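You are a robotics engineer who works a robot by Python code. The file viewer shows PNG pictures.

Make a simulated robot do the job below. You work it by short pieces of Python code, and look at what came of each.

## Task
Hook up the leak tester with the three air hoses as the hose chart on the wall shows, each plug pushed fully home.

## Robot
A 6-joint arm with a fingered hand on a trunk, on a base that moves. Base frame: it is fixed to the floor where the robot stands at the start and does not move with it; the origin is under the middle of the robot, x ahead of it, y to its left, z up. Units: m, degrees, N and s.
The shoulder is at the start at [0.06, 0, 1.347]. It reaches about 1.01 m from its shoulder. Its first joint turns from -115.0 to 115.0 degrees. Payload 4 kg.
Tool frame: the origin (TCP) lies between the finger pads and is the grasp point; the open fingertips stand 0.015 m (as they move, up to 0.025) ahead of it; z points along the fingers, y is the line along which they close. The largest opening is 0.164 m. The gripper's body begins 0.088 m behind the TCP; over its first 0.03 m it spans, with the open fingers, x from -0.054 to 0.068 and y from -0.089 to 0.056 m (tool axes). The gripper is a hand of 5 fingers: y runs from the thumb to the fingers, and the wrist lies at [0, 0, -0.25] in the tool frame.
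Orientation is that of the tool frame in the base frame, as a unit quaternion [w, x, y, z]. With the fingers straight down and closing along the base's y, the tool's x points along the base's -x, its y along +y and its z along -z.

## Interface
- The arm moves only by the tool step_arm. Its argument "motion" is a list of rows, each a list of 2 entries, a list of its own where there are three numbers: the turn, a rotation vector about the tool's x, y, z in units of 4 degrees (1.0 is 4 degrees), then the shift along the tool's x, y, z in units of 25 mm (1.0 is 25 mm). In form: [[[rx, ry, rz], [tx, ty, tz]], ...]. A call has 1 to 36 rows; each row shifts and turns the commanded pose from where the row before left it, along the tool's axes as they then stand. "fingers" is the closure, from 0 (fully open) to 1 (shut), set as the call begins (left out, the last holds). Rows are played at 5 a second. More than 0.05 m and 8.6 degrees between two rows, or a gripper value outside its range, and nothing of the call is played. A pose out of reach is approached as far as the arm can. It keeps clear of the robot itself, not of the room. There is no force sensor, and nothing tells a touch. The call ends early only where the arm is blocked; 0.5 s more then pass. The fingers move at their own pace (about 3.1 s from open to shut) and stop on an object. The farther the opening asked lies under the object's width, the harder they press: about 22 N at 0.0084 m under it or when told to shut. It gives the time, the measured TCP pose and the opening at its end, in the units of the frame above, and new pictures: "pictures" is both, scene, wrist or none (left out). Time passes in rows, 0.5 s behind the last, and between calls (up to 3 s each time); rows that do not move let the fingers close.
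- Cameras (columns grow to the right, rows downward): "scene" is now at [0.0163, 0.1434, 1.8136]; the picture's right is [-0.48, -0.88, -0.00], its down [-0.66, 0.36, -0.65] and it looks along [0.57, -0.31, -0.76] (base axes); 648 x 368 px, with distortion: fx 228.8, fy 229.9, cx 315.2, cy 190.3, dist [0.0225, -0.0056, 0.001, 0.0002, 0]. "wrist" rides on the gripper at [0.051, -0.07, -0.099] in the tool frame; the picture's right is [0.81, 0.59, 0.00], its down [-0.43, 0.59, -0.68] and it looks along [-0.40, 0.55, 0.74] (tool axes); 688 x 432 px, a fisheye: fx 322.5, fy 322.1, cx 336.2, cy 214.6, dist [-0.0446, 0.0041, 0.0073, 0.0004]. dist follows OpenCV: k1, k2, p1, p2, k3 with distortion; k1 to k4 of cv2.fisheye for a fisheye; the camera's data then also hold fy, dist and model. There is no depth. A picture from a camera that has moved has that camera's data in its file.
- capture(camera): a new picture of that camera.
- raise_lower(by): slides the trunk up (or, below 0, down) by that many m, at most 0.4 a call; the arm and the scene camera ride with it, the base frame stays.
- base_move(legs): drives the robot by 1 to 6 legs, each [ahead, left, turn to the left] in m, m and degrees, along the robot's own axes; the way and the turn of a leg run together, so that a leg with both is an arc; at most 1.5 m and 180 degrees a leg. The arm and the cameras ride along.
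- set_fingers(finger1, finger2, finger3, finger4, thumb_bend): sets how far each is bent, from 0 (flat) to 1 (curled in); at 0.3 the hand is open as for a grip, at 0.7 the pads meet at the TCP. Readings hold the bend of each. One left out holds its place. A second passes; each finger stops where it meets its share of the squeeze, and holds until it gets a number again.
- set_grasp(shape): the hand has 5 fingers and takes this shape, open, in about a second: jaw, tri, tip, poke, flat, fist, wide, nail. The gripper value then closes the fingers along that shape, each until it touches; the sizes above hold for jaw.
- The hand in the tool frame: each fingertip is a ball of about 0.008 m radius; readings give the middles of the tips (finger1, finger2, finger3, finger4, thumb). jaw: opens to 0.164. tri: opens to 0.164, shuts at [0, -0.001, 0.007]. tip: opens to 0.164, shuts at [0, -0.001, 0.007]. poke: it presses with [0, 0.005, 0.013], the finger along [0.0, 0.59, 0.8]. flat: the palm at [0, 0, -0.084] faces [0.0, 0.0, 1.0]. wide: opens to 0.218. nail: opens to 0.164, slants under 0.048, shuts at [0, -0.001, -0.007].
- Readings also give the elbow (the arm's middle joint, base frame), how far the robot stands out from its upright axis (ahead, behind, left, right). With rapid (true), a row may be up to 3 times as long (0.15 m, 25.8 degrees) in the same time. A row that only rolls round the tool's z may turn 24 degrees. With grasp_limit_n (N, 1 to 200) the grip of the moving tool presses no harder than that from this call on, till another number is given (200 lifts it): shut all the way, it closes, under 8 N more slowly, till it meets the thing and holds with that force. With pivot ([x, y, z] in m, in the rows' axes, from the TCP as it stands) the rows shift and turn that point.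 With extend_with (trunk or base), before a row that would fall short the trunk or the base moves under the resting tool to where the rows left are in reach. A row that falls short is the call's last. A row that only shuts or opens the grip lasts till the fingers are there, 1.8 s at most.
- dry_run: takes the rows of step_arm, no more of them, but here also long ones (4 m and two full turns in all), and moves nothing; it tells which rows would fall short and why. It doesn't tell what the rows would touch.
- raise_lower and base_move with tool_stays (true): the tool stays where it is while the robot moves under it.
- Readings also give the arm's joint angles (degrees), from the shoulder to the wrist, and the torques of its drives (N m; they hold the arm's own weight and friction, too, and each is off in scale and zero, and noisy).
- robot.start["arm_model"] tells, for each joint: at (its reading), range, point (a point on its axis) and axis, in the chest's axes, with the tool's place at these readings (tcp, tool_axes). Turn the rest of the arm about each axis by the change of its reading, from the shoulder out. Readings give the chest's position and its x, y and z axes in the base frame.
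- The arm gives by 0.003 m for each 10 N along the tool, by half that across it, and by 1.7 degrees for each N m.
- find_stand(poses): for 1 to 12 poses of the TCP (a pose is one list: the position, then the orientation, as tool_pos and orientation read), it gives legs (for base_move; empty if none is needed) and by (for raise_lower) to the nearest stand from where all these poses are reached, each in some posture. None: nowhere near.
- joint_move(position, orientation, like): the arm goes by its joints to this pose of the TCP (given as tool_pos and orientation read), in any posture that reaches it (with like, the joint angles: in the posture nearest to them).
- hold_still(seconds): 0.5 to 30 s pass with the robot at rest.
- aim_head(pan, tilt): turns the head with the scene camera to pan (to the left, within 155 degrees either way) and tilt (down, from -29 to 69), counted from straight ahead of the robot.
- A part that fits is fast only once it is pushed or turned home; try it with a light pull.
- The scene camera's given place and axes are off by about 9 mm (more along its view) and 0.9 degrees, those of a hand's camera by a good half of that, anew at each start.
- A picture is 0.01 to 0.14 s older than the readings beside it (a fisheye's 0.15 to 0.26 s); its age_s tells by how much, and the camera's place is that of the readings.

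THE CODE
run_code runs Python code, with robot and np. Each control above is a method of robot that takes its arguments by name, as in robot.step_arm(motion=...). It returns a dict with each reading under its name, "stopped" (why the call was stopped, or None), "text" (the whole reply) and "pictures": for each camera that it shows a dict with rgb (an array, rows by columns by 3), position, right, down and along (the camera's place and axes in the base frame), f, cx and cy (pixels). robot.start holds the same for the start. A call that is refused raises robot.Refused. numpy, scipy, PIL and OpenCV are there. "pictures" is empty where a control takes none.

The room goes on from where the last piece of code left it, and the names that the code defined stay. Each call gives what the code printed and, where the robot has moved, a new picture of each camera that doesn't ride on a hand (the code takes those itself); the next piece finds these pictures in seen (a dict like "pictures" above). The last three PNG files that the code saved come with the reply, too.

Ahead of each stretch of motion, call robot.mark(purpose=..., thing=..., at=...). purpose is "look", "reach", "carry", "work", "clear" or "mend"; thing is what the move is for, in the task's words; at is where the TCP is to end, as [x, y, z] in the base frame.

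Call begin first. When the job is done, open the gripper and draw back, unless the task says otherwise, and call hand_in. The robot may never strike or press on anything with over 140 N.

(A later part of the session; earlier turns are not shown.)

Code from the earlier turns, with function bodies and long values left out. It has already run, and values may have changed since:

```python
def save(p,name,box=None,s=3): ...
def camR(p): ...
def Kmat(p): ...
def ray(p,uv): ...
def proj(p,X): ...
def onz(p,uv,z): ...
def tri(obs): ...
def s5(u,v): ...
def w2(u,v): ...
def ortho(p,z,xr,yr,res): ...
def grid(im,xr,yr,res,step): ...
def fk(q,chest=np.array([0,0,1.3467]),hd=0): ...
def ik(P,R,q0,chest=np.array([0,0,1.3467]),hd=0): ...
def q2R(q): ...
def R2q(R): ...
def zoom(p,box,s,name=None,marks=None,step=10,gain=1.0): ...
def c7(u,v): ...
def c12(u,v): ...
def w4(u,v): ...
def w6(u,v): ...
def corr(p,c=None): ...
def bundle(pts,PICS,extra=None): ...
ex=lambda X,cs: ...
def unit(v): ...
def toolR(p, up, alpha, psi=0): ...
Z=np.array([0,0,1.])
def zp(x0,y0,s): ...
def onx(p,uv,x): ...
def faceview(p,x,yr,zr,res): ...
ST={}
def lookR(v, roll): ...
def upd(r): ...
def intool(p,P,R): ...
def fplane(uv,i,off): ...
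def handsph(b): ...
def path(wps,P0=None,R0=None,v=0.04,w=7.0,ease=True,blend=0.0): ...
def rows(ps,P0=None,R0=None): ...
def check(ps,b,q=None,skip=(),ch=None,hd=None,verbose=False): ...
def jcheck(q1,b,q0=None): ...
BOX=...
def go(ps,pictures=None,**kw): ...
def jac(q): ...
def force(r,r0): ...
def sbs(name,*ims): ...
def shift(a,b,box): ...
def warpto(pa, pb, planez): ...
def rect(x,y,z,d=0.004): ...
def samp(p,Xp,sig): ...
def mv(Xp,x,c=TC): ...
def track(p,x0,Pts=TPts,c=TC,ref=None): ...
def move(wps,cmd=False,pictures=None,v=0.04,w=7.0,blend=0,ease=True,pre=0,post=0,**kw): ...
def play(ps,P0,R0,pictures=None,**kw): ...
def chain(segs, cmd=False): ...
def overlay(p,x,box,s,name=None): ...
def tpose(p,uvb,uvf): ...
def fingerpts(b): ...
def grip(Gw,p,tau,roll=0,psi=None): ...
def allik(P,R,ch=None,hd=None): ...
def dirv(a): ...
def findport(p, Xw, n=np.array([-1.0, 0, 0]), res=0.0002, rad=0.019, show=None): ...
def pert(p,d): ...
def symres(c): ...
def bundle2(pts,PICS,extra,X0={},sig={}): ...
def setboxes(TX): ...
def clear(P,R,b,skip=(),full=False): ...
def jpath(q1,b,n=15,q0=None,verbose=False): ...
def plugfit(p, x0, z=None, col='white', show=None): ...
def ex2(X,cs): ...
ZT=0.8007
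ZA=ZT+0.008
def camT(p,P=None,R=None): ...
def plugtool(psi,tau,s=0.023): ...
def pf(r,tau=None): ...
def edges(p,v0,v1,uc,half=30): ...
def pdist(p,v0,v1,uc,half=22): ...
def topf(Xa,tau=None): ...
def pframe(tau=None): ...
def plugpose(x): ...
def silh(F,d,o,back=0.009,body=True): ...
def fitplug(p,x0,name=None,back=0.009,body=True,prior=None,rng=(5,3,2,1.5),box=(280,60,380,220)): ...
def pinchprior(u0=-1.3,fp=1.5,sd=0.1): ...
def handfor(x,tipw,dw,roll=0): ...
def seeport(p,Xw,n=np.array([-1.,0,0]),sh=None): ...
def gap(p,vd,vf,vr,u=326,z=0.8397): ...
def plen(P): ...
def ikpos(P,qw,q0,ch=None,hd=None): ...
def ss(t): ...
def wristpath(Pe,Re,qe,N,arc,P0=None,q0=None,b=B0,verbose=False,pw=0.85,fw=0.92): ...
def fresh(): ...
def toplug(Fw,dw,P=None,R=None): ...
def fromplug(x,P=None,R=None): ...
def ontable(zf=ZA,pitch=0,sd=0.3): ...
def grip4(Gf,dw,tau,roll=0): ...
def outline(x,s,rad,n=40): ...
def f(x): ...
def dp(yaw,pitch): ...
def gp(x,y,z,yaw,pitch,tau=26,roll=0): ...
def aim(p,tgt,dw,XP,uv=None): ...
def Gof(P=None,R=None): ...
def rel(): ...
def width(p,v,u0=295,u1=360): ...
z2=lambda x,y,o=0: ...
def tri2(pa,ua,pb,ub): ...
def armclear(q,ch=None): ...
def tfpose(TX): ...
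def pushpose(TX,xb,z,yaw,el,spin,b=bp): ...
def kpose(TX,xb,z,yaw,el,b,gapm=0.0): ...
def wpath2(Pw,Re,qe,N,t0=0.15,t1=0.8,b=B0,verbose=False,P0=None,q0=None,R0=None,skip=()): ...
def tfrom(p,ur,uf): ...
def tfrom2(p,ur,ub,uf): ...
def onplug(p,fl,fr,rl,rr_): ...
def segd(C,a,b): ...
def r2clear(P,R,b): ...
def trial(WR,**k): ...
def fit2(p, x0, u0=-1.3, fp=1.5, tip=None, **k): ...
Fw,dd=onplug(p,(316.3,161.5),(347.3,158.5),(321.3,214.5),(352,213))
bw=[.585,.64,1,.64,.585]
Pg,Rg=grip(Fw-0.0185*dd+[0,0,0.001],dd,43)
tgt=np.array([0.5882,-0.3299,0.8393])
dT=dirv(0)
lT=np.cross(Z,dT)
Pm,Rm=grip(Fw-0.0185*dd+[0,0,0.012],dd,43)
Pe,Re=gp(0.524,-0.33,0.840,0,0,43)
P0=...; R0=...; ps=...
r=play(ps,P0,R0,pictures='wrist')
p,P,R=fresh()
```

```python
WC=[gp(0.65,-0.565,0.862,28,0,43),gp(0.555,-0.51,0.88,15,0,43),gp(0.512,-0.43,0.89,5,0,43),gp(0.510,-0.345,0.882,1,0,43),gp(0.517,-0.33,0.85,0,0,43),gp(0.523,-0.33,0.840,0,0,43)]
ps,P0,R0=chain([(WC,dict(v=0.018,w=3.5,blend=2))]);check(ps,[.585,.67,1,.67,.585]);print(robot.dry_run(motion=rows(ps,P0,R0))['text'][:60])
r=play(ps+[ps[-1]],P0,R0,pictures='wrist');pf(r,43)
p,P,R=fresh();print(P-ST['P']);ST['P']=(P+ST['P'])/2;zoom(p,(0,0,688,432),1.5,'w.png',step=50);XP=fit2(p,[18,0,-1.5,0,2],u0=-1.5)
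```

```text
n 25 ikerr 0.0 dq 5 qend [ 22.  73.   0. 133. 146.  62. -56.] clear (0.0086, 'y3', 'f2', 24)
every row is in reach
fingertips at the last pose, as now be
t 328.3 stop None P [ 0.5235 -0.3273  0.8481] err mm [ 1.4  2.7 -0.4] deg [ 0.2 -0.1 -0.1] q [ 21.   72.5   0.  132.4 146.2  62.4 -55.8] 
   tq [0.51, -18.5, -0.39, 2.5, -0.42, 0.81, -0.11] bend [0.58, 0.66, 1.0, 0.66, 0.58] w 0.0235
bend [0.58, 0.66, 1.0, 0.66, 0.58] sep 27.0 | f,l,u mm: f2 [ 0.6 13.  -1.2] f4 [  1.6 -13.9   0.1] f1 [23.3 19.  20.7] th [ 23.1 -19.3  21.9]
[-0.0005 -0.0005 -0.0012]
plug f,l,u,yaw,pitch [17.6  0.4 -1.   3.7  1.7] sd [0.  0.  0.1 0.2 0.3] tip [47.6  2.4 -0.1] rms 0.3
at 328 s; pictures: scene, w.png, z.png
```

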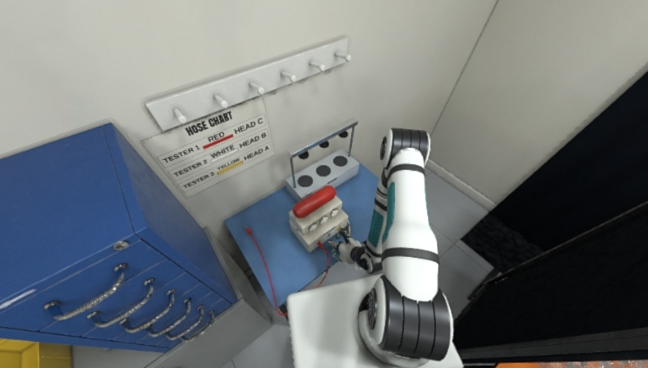

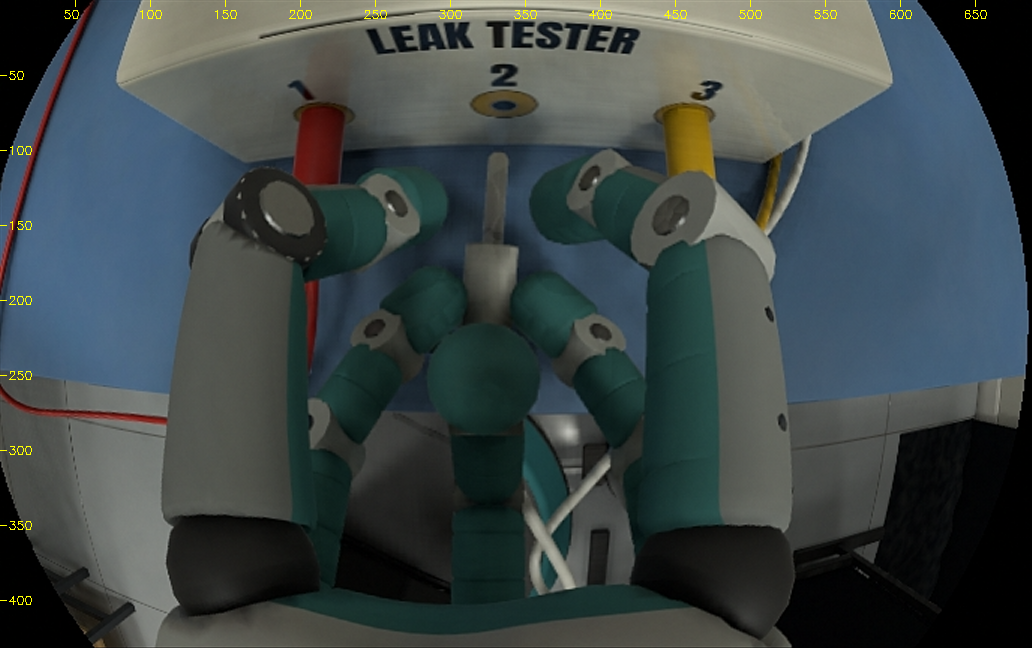

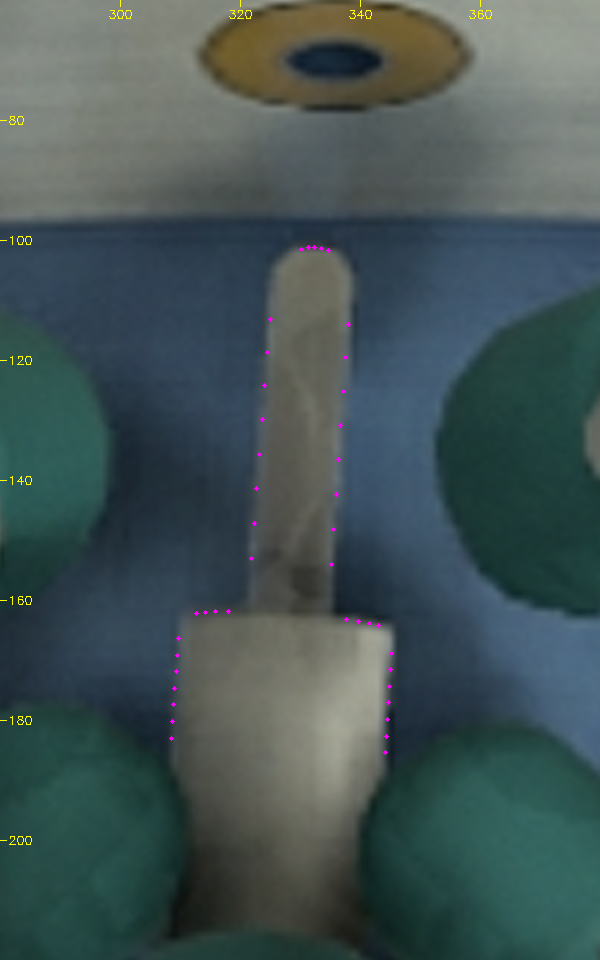

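```python
Xz=aim(p,tgt,dT,XP,uv=(335.7,70.0))
W=camT(p)
print('ports by height',[onz(W,u,0.8393) for u in[(215.5,77),(335.7,70),(457.5,77)]])
# bottom edge of the face on the table
print([onz(W,u,ZT) for u in[(165,108),(300,96.5),(360,96.3),(513,108)]])
zoom(p,(140,40,540,130),3,'w.png',step=20,gain=1.3);print(ST['P'],Gof())
```

```text
port by height [ 0.5885 -0.3316  0.8393] tip [ 0.5718 -0.33    0.839 ] | port-tip along,right,up mm [16.7  1.5  0.3] | plug yaw,pitch off 3.8 1.8
ports by height [array([ 0.5885, -0.271 ,  0.8393]), array([ 0.5885, -0.3316,  0.8393]), array([ 0.589 , -0.3931,  0.8393])]
[array([ 0.5894, -0.2189,  0.8007]), array([ 0.5893, -0.3105,  0.8007]), array([ 0.5893, -0.3461,  0.8007]), array([ 0.5908, -0.4505,  0.8007])]
[ 0.5233 -0.3276  0.8475] [ 0.5242 -0.3275  0.8391]
at 328 s; pictures: w.png
```

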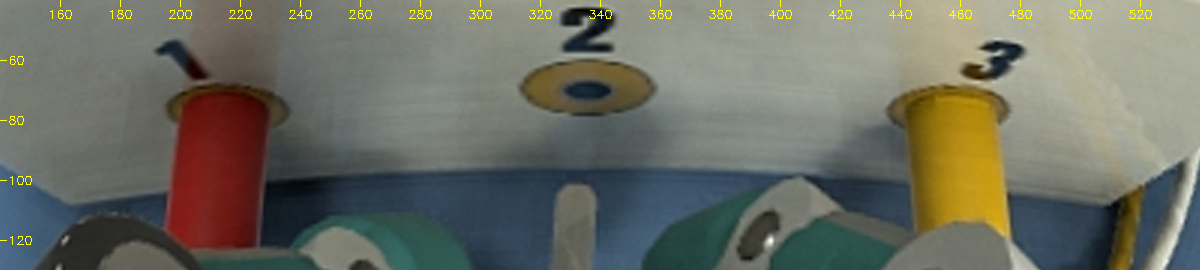

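```python
tgt=Xz.copy();ROLL=0
Pa,Ra=handfor(XP,tgt-0.0035*dT,dT,ROLL);print(clear(Pa,Ra,[.585,.67,1,.67,.585],full=True))
robot.mark(purpose='carry',thing='white hose plug to tester port 2',at=[float(x) for x in Pa])
r=move([(Pa,Ra)],v=0.004,w=1.5,post=1,pictures='wrist');pf(r,43)
p,P,R=fresh();print(P-ST['P']);ST['P']=(P+ST['P'])/2;XP=fit2(p,XP,u0=-1.5);zoom(p,(295,65,365,135),12,'p.png',gain=1.3)
```

```text
{'tlow': (0.0177, 'f1'), 'y3': (0.0063, 'f2'), 'r1': (0.0282, 'th')}
t 329.7 stop None P [ 0.5378 -0.3333  0.8498] err mm [ 1.1 -1.   0.5] deg [-0.4 -0.1 -0.1] q [ 20.   69.8   0.  131.  143.9  57.  -54.9] 
   tq [-0.1, -18.81, -0.35, 1.68, -0.35, 0.85, -0.13] bend [0.58, 0.66, 1.0, 0.66, 0.58] w 0.0235
bend [0.58, 0.66, 1.0, 0.66, 0.58] sep 27.0 | f,l,u mm: f2 [ 0.6 13.  -1.2] f4 [  1.6 -13.9   0.1] f1 [23.3 19.  20.7] th [ 23.1 -19.3  21.9]
[-0.0007  0.0012 -0.0004]
plug f,l,u,yaw,pitch [17.6  0.5 -0.9  3.9  2. ] sd [0.  0.  0.1 0.2 0.3] tip [47.5  2.5  0.1] rms 0.3
at 330 s; pictures: scene, z.png, p.png
```

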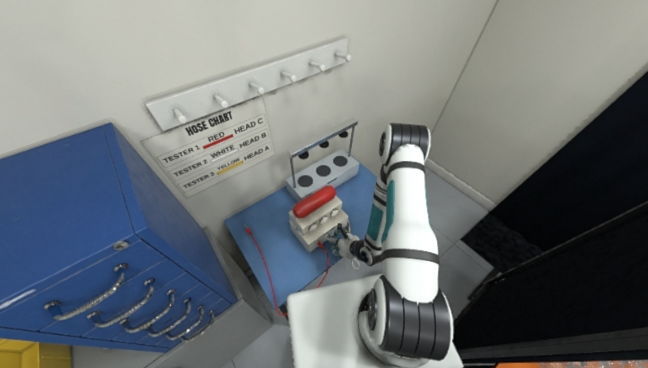

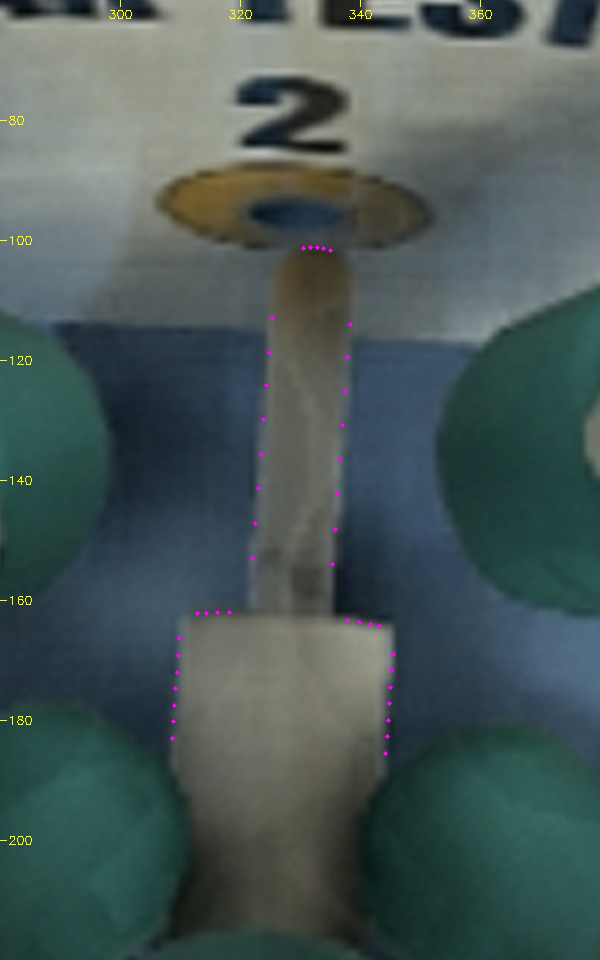

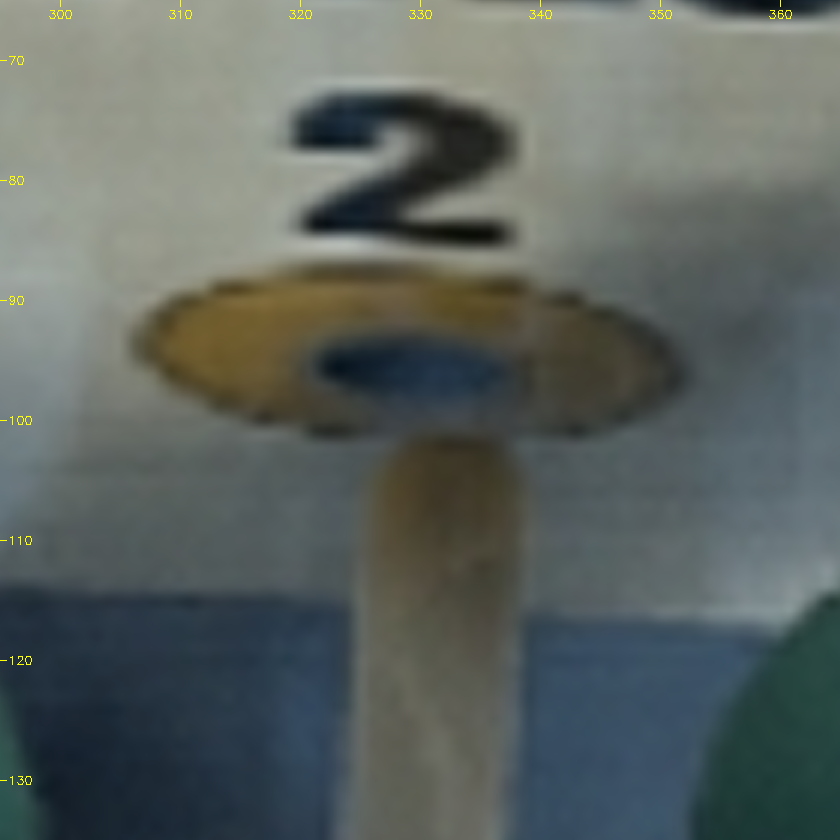

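```python
Xz=aim(p,tgt,dT,XP,uv=(329.3,95.3))
r=move([(ST['Pc']+0.0008*lT+0.0015*dT,ST['Rc'])],cmd=True,v=0.0012,post=1,pictures='wrist')
p,P,R=fresh();print(P-ST['P']);ST['P']=(P+ST['P'])/2;XP=fit2(p,XP,u0=-1.5);zoom(p,(295,65,365,135),12,'p.png',gain=1.3)
```

```text
port by height [ 0.5889 -0.3305  0.8393] tip [ 0.5857 -0.3323  0.8399] | port-tip along,right,up mm [ 3.2 -1.8 -0.6] | plug yaw,pitch off 0.3 0.4
t 330.4 stop None P [ 0.5393 -0.3317  0.8499] err mm [ 1.1 -0.2  0.6] deg [-0.4 -0.1 -0.1] q [ 19.6  69.8   0.  131.1 144.3  57.1 -54.8] 
   tq [-0.01, -18.76, -0.39, 2.07, -0.23, 0.99, -0.15] bend [0.58, 0.66, 1.0, 0.66, 0.58] w 0.0235
[-0.0015  0.0015 -0.0003]
plug f,l,u,yaw,pitch [17.6  0.5 -0.7  3.8  2.7] sd [0.  0.  0.1 0.2 0.3] tip [47.5  2.5  0.7] rms 0.3
at 330 s; pictures: scene, z.png, p.png
```

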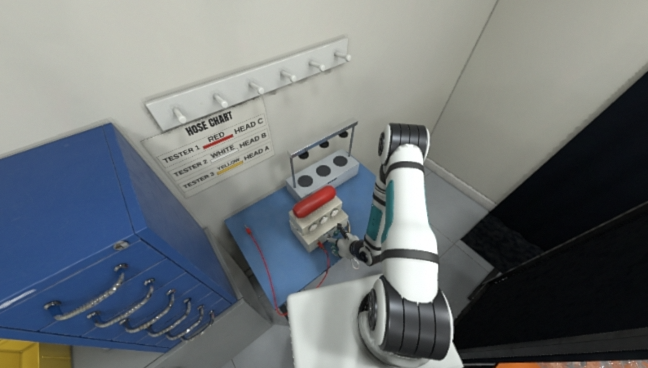

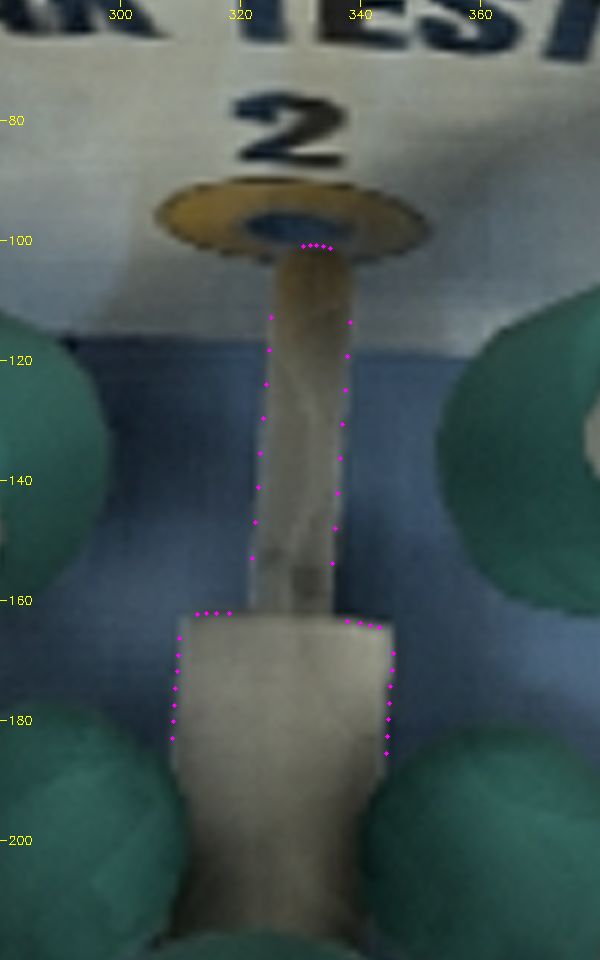

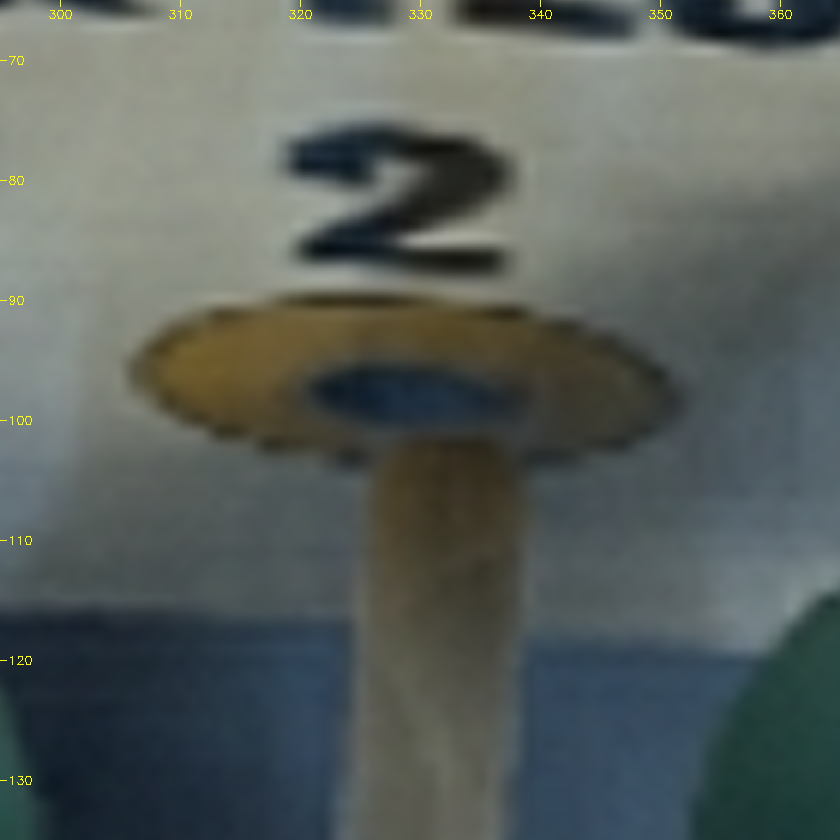

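```python
r=move([(ST['Pc']+0.0014*lT+0.0005*dT-0.0004*Z,ST['Rc'])],cmd=True,v=0.0012,post=1,pictures='wrist')
p,P,R=fresh();print(P-ST['P']);ST['P']=(P+ST['P'])/2;XP=fit2(p,XP,u0=-1.5);zoom(p,(295,65,365,135),12,'p.png',gain=1.3)
```

```text
t 331.1 stop None P [ 0.5387 -0.3302  0.8481] err mm [-0.  -0.1 -0.8] deg [-0.3 -0.  -0.2] q [ 19.5  70.    0.  131.  144.4  57.2 -54.8] 
   tq [-0.16, -18.38, -0.18, 1.92, -0.23, 0.98, -0.19] bend [0.58, 0.66, 1.0, 0.66, 0.58] w 0.0235
[0.0003 0.0001 0.0014]
plug f,l,u,yaw,pitch [18.   0.6  1.3  3.9  9.8] sd [0.  0.  0.1 0.2 0.4] tip [47.5  2.6  6.5] rms 0.4
at 331 s; pictures: scene, z.png, p.png
```

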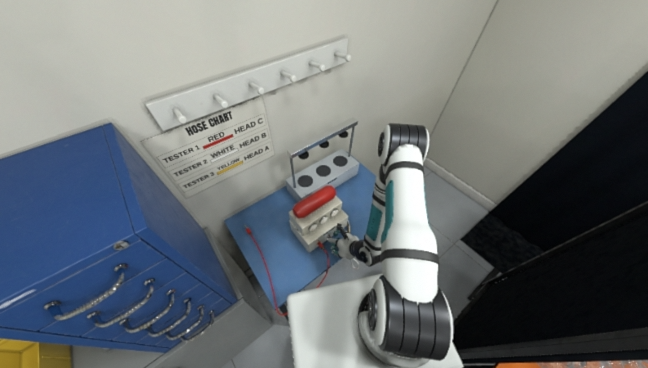

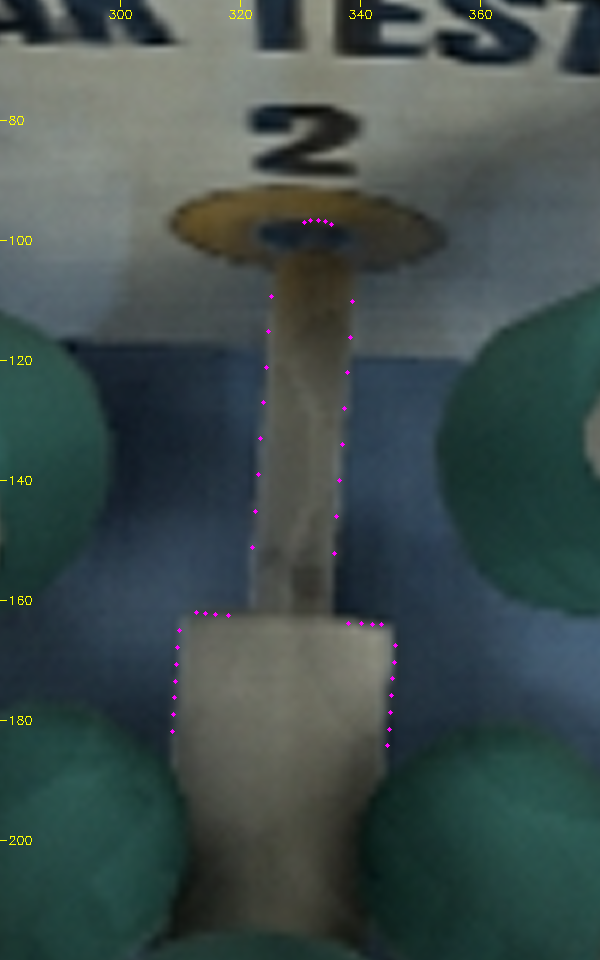

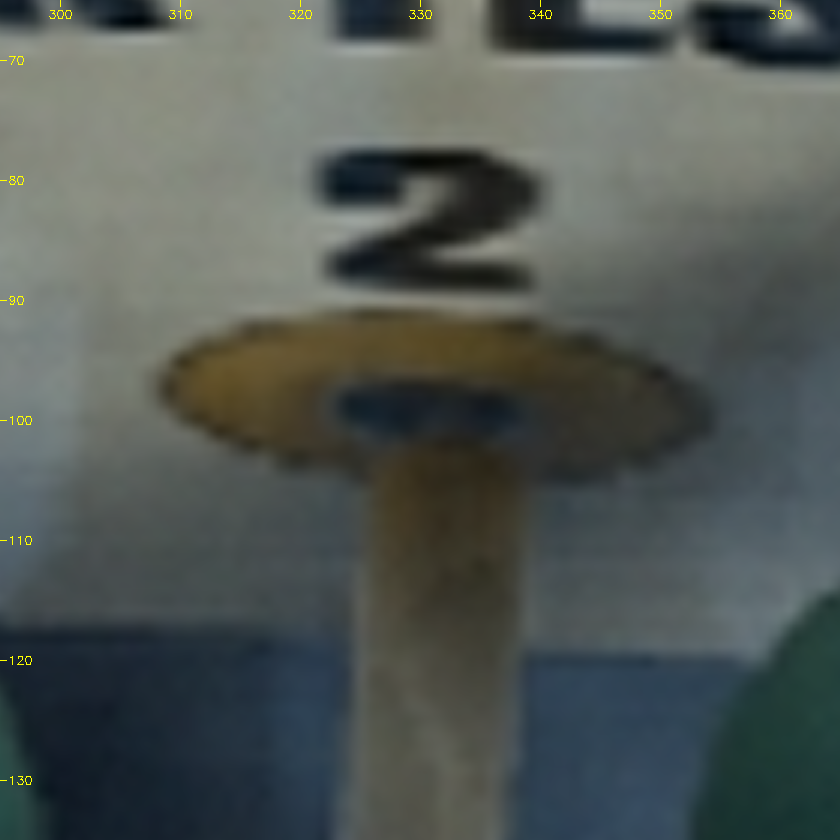

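```python
XP=np.array([17.6,0.5,-0.9,3.9,2.0]);r0=r
Pf=ST['Pc']+0.0115*dT+0.0004*lT
robot.mark(purpose='work',thing='white hose plug into tester port 2',at=[float(x) for x in Pf])
r=move([(ST['Pc']+0.002*dT+0.0004*lT,ST['Rc']),(Pf,ST['Rc'])],cmd=True,v=0.0015,post=1,pictures='wrist');pf(r,43);print(force(r,r0))
p,P,R=fresh();print(P-ST['P']);ST['P']=(P+ST['P'])/2;zoom(p,(270,70,390,230),6,'z.png',gain=1.3);print(rel())
```

```text
t 333.2 stop None P [ 0.5491 -0.3305  0.8489] err mm [-1.1 -0.8 -0. ] deg [-0.3 -0.  -0.2] q [ 17.5  69.5   0.  130.3 145.4  56.7 -53.4] 
   tq [-0.41, -19.53, -0.37, 1.09, -0.4, 0.99, -0.12] bend [0.58, 0.66, 1.0, 0.66, 0.58] w 0.0235
bend [0.58, 0.66, 1.0, 0.66, 0.58] sep 27.5 | f,l,u mm: f2 [ 0.4 13.4 -2.4] f4 [  1.6 -13.9   0.1] f1 [23.3 19.  20.7] th [ 23.1 -19.3  21.9]
[ 1.9  0.1 -1.1]
[-0.0007  0.0009  0.0008]
[-39.1   1.5   1.5]
at 333 s; pictures: scene, z.png
```

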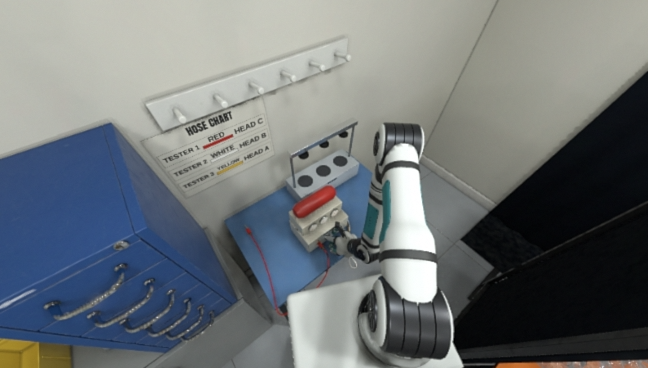

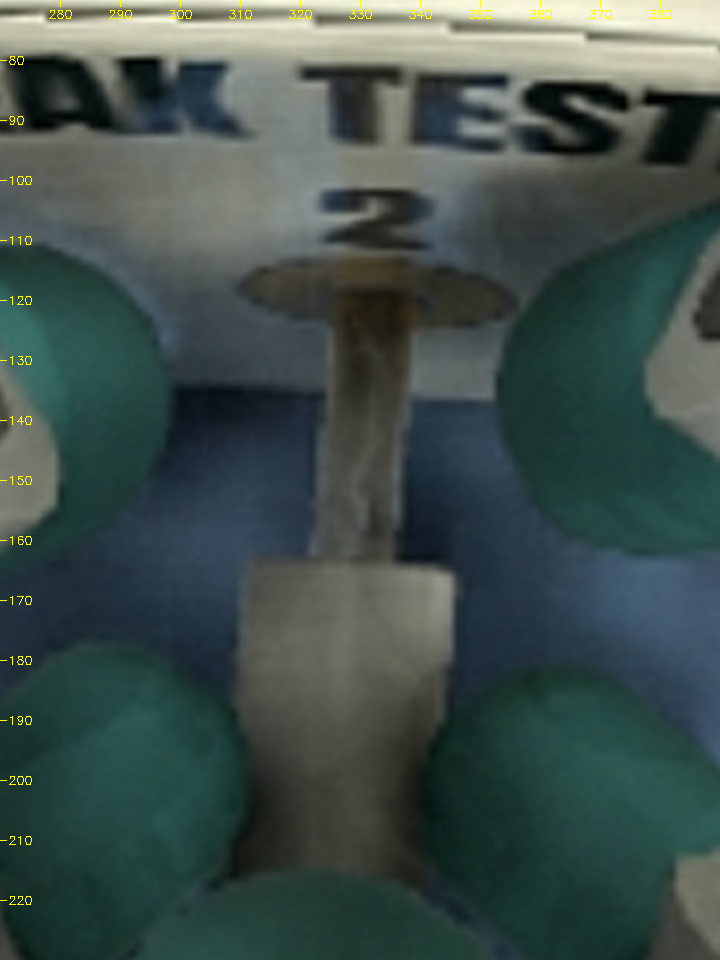

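```python
r=move([(ST['Pc']+0.0025*dT,ST['Rc'])],cmd=True,v=0.0015);print(force(r,r0),rel())
r=upd(robot.set_fingers(finger1=0.635,finger2=0.635,finger4=0.635,thumb_bend=0.635));pf(r,43)
p,P,R=fresh();ST['P']=(P+ST['P'])/2;zoom(p,(270,70,390,230),6,'z.png',gain=1.3)
tgt=np.array([0.5887,-0.3305,0.8393])
Pb,Rb=grip(tgt-0.057*dT-0.0025*Z,dT,44.5);print(clear(Pb,Rb,[.635,.635,1,.635,.635],full=True), clear(Pb+0.026*dT,Rb,[.635,.69,1,.69,.635],full=True))
```

```text
t 333.9 stop None P [ 0.5508 -0.3301  0.8493] err mm [-1.9 -0.4  0.4] deg [-0.4 -0.  -0.1] q [ 17.2  69.4   0.  130.1 145.6  56.4 -53.1] 
   tq [-0.87, -19.59, -0.31, -0.29, -0.39, 1.36, -0.14] bend [0.58, 0.66, 1.0, 0.66, 0.58] w 0.0235
[ 5.1  0.  -3. ] [-37.    1.5   1.5]
bend [0.63, 0.63, 1.0, 0.63, 0.63] sep 42.0 | f,l,u mm: f2 [-1.3 21.1 -1.7] f4 [ -1.4 -20.9  -1.2] f1 [17.2 13.7 16.1] th [ 16.9 -13.1  15.5]
{'table': (0.0266, 'f2'), 'y3': (0.0004, 'f2'), 'r1': (0.0282, 'f4')} {'table': (0.0299, 'f2'), 'tlow': (0.0057, 'f1'), 'y3': (0.006, 'f2'), 'r1': (0.0167, 'f4')}
at 335 s; pictures: scene, z.png
```

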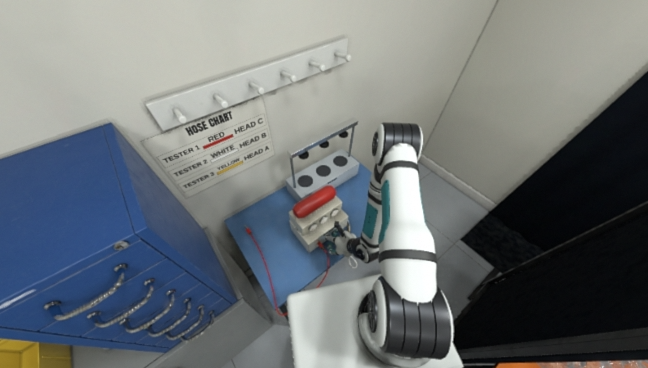

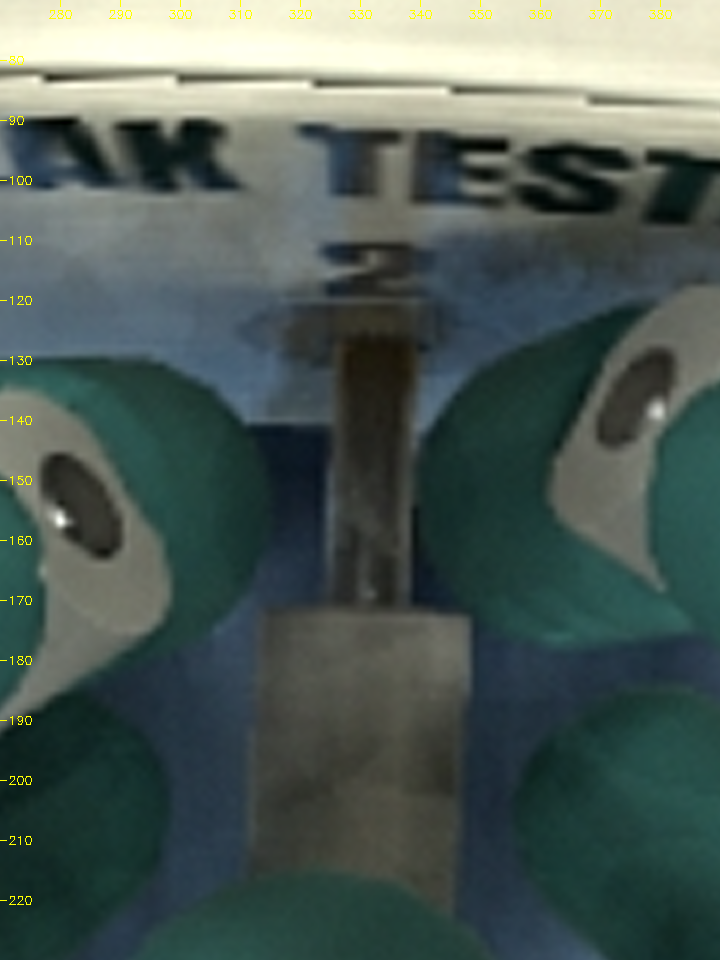

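```python
robot.mark(purpose='reach',thing='shoulder of the white plug in tester port 2',at=[float(x) for x in Pb])
r=move([(Pb,Rb)],v=0.007,w=2,post=1,pictures='wrist',grasp_limit_n=200)
p,P,R=fresh();print(P-ST['P']);ST['P']=(P+ST['P'])/2;zoom(p,(270,70,390,230),6,'z.png',gain=1.3);print(rel())
```

```text
t 336.5 stop None P [ 0.5295 -0.3307  0.8465] err mm [-1.1 -0.2  1.3] deg [ 0.5 -0.   0.4] q [ 21.5  73.1   0.  131.2 144.7  62.9 -55.3] 
   tq [0.38, -17.96, -0.34, 2.05, -0.39, 1.01, -0.21] bend [0.63, 0.63, 1.0, 0.63, 0.63] w 0.0118
[-0.001   0.0008 -0.0003]
[-58.6   0.3  -1.4]
at 336 s; pictures: scene, z.png
```

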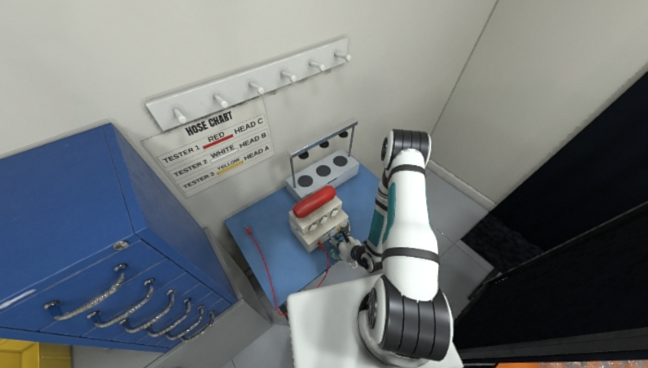

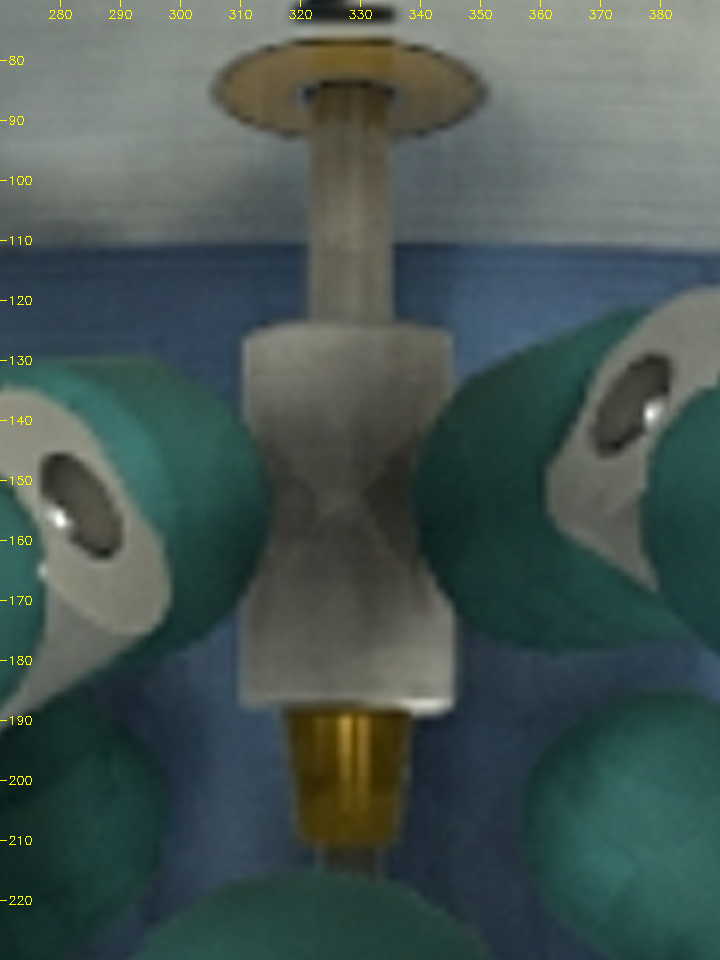

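```python
r=upd(robot.set_fingers(finger2=0.692,finger4=0.692));o=pf(r,43);r0=r
p,P,R=fresh();zoom(p,(270,70,390,230),6,'z.png',gain=1.3)
if np.linalg.norm(o[1]-o[3])<24:
    Pf=ST['Pc']+0.029*dT+0.0015*Z
    robot.mark(purpose='work',thing='push white plug home in tester port 2',at=[float(x) for x in Pf])
    r=move([(ST['Pc']+0.008*dT,ST['Rc']),(Pf,ST['Rc'])],cmd=True,v=0.003,post=1,pictures='wrist');pf(r,43);print(force(r,r0))
    p,P,R=fresh();ST['P']=(P+ST['P'])/2;zoom(p,(270,70,390,230),6,'p.png',gain=1.3);print(rel())
```

```text
bend [0.63, 0.68, 1.0, 0.68, 0.63] sep 22.6 | f,l,u mm: f2 [ 2.1 11.2  1.2] f4 [  1.2 -11.4   1.1] f1 [17.2 13.7 16.1] th [ 16.9 -13.1  15.5]
t 340.4 stop None P [ 0.555  -0.3308  0.8476] err mm [-4.6 -0.3  0.9] deg [0.5 0.5 0.2] q [ 16.8  71.7   0.  129.5 147.4  60.9 -51.6] 
   tq [-2.46, -21.8, -0.28, -3.02, -0.86, 2.64, -0.15] bend [0.63, 0.67, 1.0, 0.68, 0.63] w 0.0118
bend [0.63, 0.67, 1.0, 0.68, 0.63] sep 20.4 | f,l,u mm: f2 [-0.4 10.7 -2.8] f4 [-0.5 -9.5 -0.2] f1 [17.2 13.7 16.1] th [ 16.9 -13.1  15.5]
[13.3  0.8 -3.5]
[-33.3   0.7  -0.2]
at 340 s; pictures: scene, z.png, p.png
```

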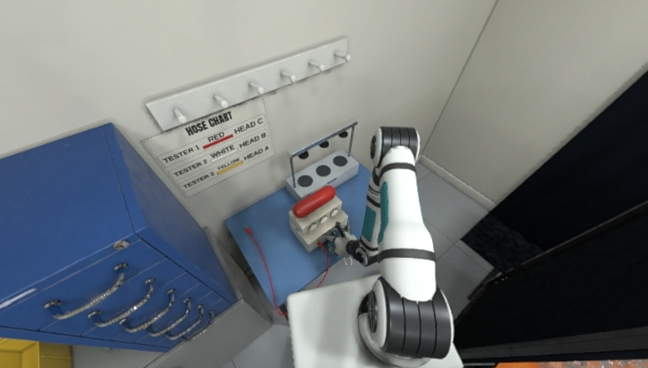

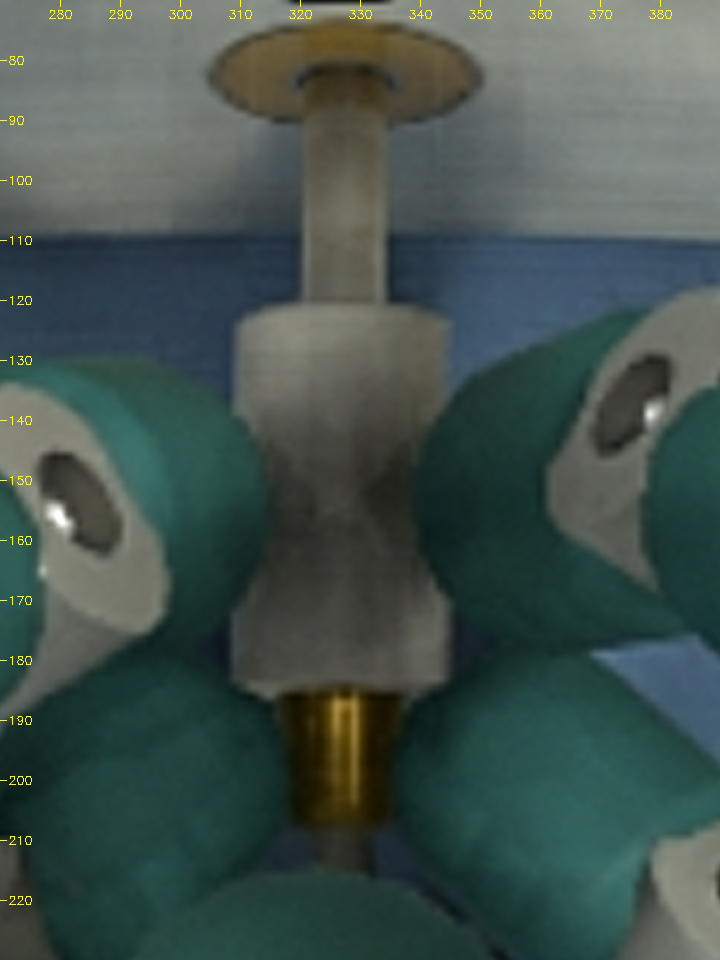

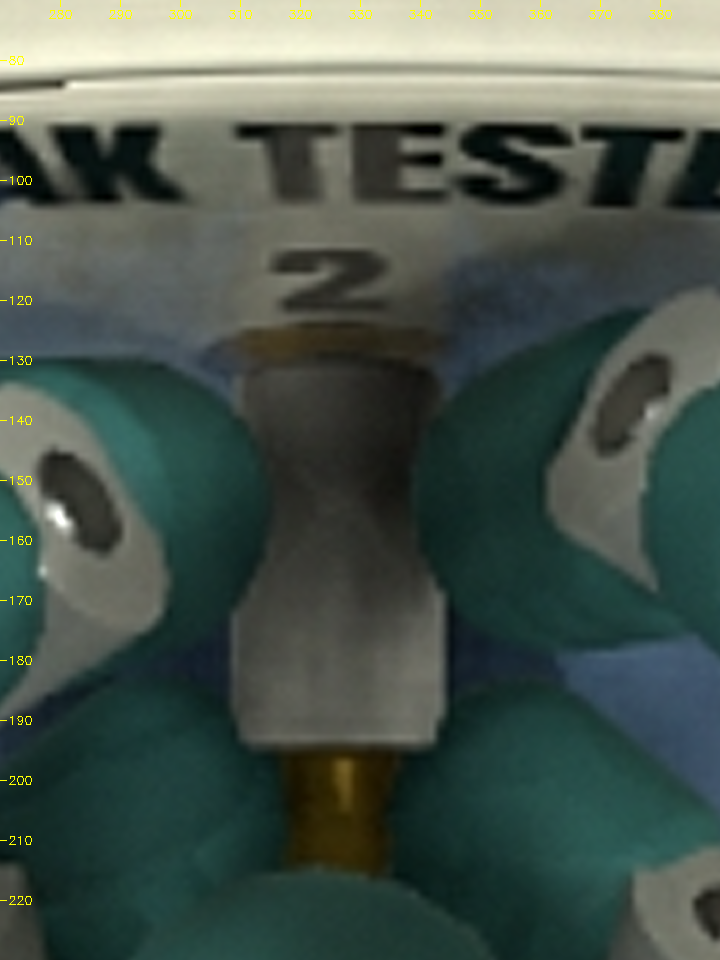

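```python
r=move([(ST['Pc']+0.0045*dT,ST['Rc'])],cmd=True,v=0.002,post=1,pictures='wrist');pf(r,43);print(force(r,r0))
p,P,R=fresh();ST['P']=(P+ST['P'])/2;zoom(p,(290,95,365,205),9,'p.png',gain=1.5);print(rel())
```

```text
t 341.8 stop None P [ 0.5552 -0.3283  0.8473] err mm [-8.9  2.2  0.6] deg [0.8 0.9 0.2] q [ 16.3  71.6   0.  129.4 147.6  60.4 -51.2] 
   tq [-2.42, -27.05, -0.31, -7.6, -1.1, 4.53, -0.15] bend [0.63, 0.67, 1.0, 0.69, 0.63] w 0.0118
bend [0.63, 0.67, 1.0, 0.69, 0.63] sep 21.9 | f,l,u mm: f2 [-0.7 13.2 -0.8] f4 [-0.4 -8.7 -0.7] f1 [17.2 13.7 16.1] th [ 16.9 -13.1  15.5]
[21.3 -1.5 -0.8]
[-33.2   2.8  -1. ]
at 342 s; pictures: scene, p.png
```

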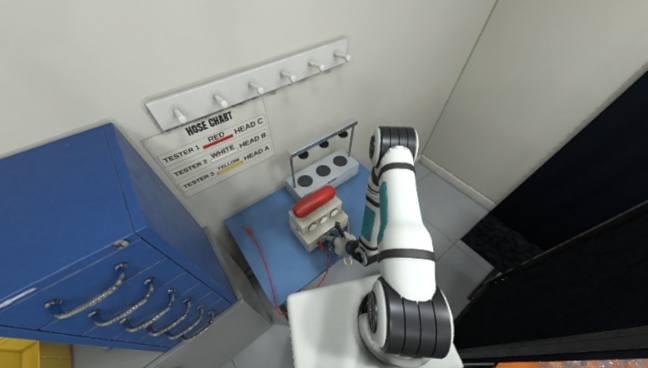

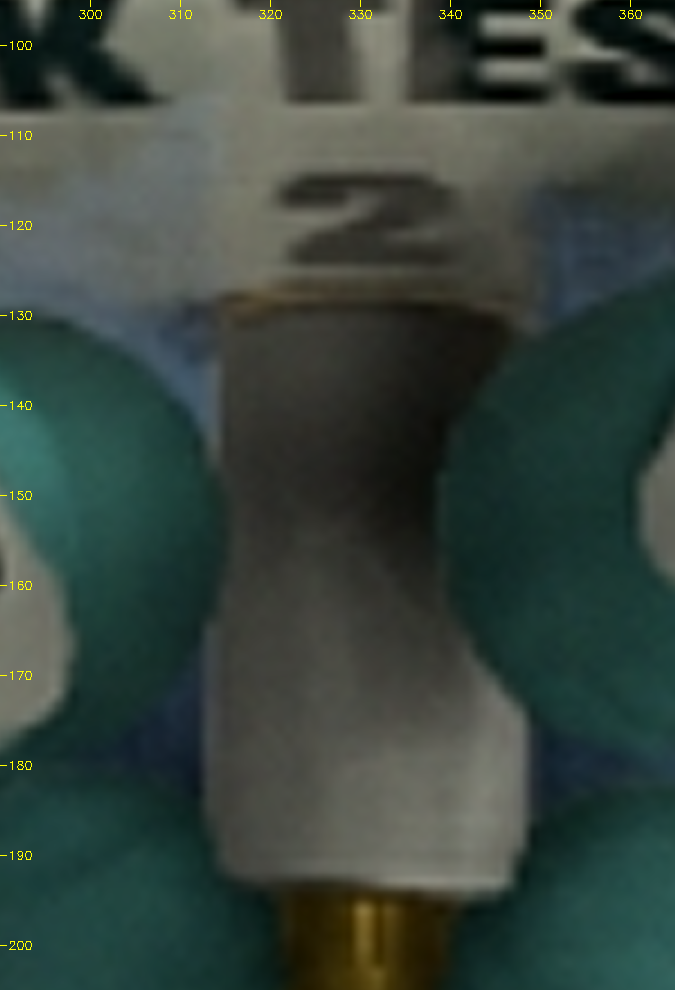

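```python
Pf=ST['Pc']-0.021*dT
robot.mark(purpose='work',thing='light pull on the white plug in tester port 2',at=[float(x) for x in Pf])
r=move([(Pf,ST['Rc'])],cmd=True,v=0.004,post=1,pictures='wrist');pf(r,43);print(force(r,r0))
p,P,R=fresh();ST['P']=(P+ST['P'])/2;zoom(p,(170,70,490,230),3.5,'p.png',gain=1.3,step=20);print(rel())
s=robot.capture(camera='scene')['pictures']['scene'];zoom(s,(215,190,375,320),6,'s.png',step=10)
```

```text
t 343.9 stop None P [ 0.5428 -0.3322  0.8468] err mm [-0.3 -1.7  0.1] deg [0.4 0.2 0.4] q [ 19.3  72.5   0.  130.3 145.8  62.2 -53.6] 
   tq [0.34, -20.2, -0.25, 0.88, 0.02, 1.23, -0.11] bend [0.63, 0.67, 1.0, 0.69, 0.63] w 0.0118
bend [0.63, 0.67, 1.0, 0.69, 0.63] sep 24.6 | f,l,u mm: f2 [ 4.6 14.7  3.3] f4 [ 4.8 -9.8  4.7] f1 [17.2 13.7 16.1] th [ 16.9 -13.1  15.5]
[ 1.4 -2.  -0.3]
[-45.4  -0.5  -1. ]
at 344 s; pictures: scene, p.png, s.png
```

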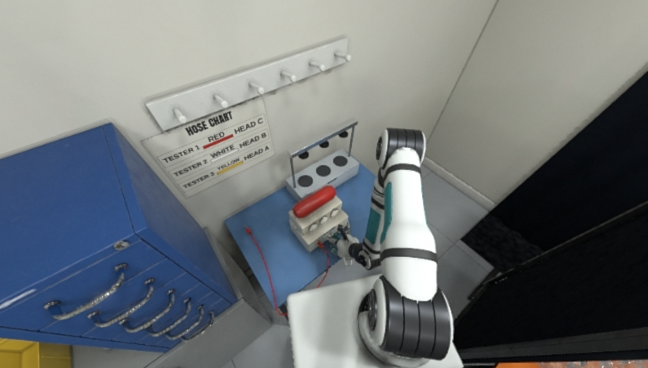

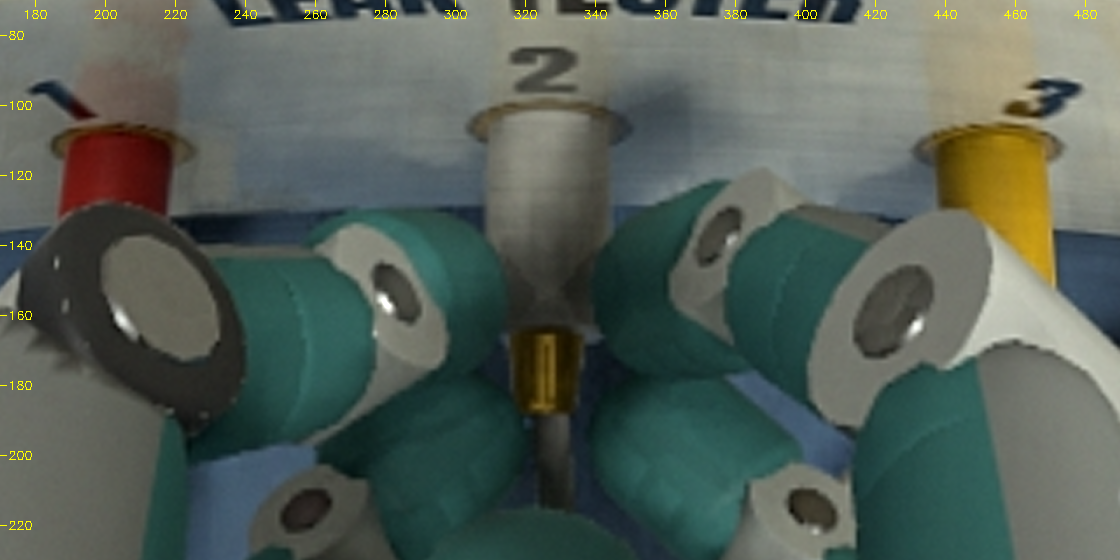

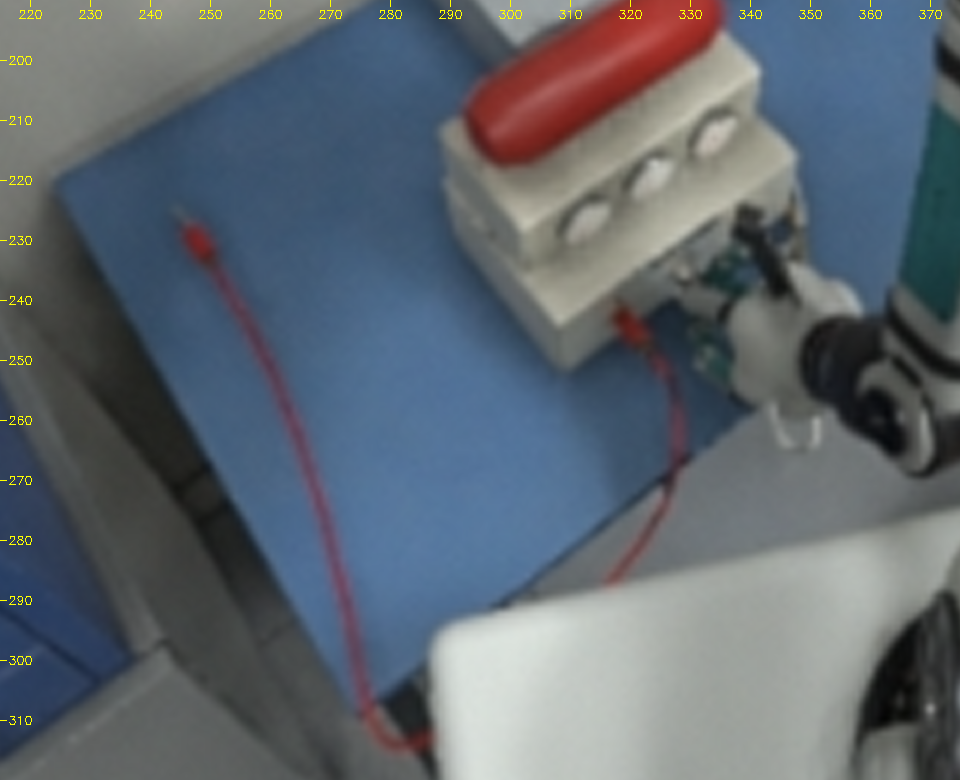

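```python
BOX['w2']=([0.55,-0.339,0.831],[0.59,-0.322,0.848])
sc=corr(s)
for u in[(246.3,227.3),(249.8,233.3),(244,224),(253,238),(262,255),(270,281),(276,307)]:print(u,onz(sc,u,ZA))
zoom(s,(235,212,270,250),20,'s.png',step=5)
for yaw in(10,14,18,22,26):
  for roll in (0,3):
    Pq,Rq=gp(0.845,-0.040,0.81,yaw,0,43,roll);print(yaw,roll,allik(Pq,Rq),clear(Pq,Rq,bw,full=True))
```

```text
(246.3, 227.3) [ 0.8715 -0.0479  0.8087]
(249.8, 233.3) [ 0.8324 -0.0466  0.8087]
(244, 224) [ 0.8948 -0.0472  0.8087]
(253, 238) [ 0.8014 -0.0473  0.8087]
(262, 255) [ 0.7029 -0.0406  0.8087]
(270, 281) [ 0.5839 -0.0125  0.8087]
(276, 307) [0.4848 0.0181 0.8087]
10 0 [array([-38.,  77.,   0.,  90.,   3., -30., 143.])] {'table': (0.0, 'f2')}
10 3 [array([-36.,  77.,   0.,  90.,  -3., -30., 149.])] {'table': (-0.001, 'f2')}
14 0 [array([-36.,  77.,   0.,  90.,  -4., -30., 145.])] {'table': (0.0, 'f2')}
14 3 [array([-35.,  77.,   0.,  90., -10., -30., 152.])] {'table': (-0.001, 'f2')}
18 0 [array([-35.,  77.,   0.,  90., -12., -30., 148.])] {'table': (0.0, 'f2')}
18 3 [array([-34.,  77.,   0.,  89., 162.,  30., -26.]), array([-34.,  77.,   0.,  89., -18., -30., 154.])] {'table': (-0.001, 'f2')}
22 0 [array([-33.,  77.,   0.,  89., 161.,  30., -29.]), array([-33.,  77.,   0.,  89., -19., -30., 151.])] {'table': (0.0, 'f2')}
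22 3 [array([-32.,  78.,   0.,  89., 155.,  30., -23.]), array([-32.,  78.,   0.,  89., -25., -30., 157.])] {'table': (-0.001, 'f2')}
26 0 [array([-32.,  78.,   0.,  88., 153.,  30., -27.]), array([-32.,  78.,   0.,  88., -27., -30., 153.])] {'table': (0.0, 'f2')}
26 3 [array([-31.,  78.,   0.,  88., 147.,  30., -20.]), array([-31.,  78.,   0.,  88., -33., -30., 160.])] {'table': (-0.001, 'f2')}
at 344 s; pictures: s.png
```

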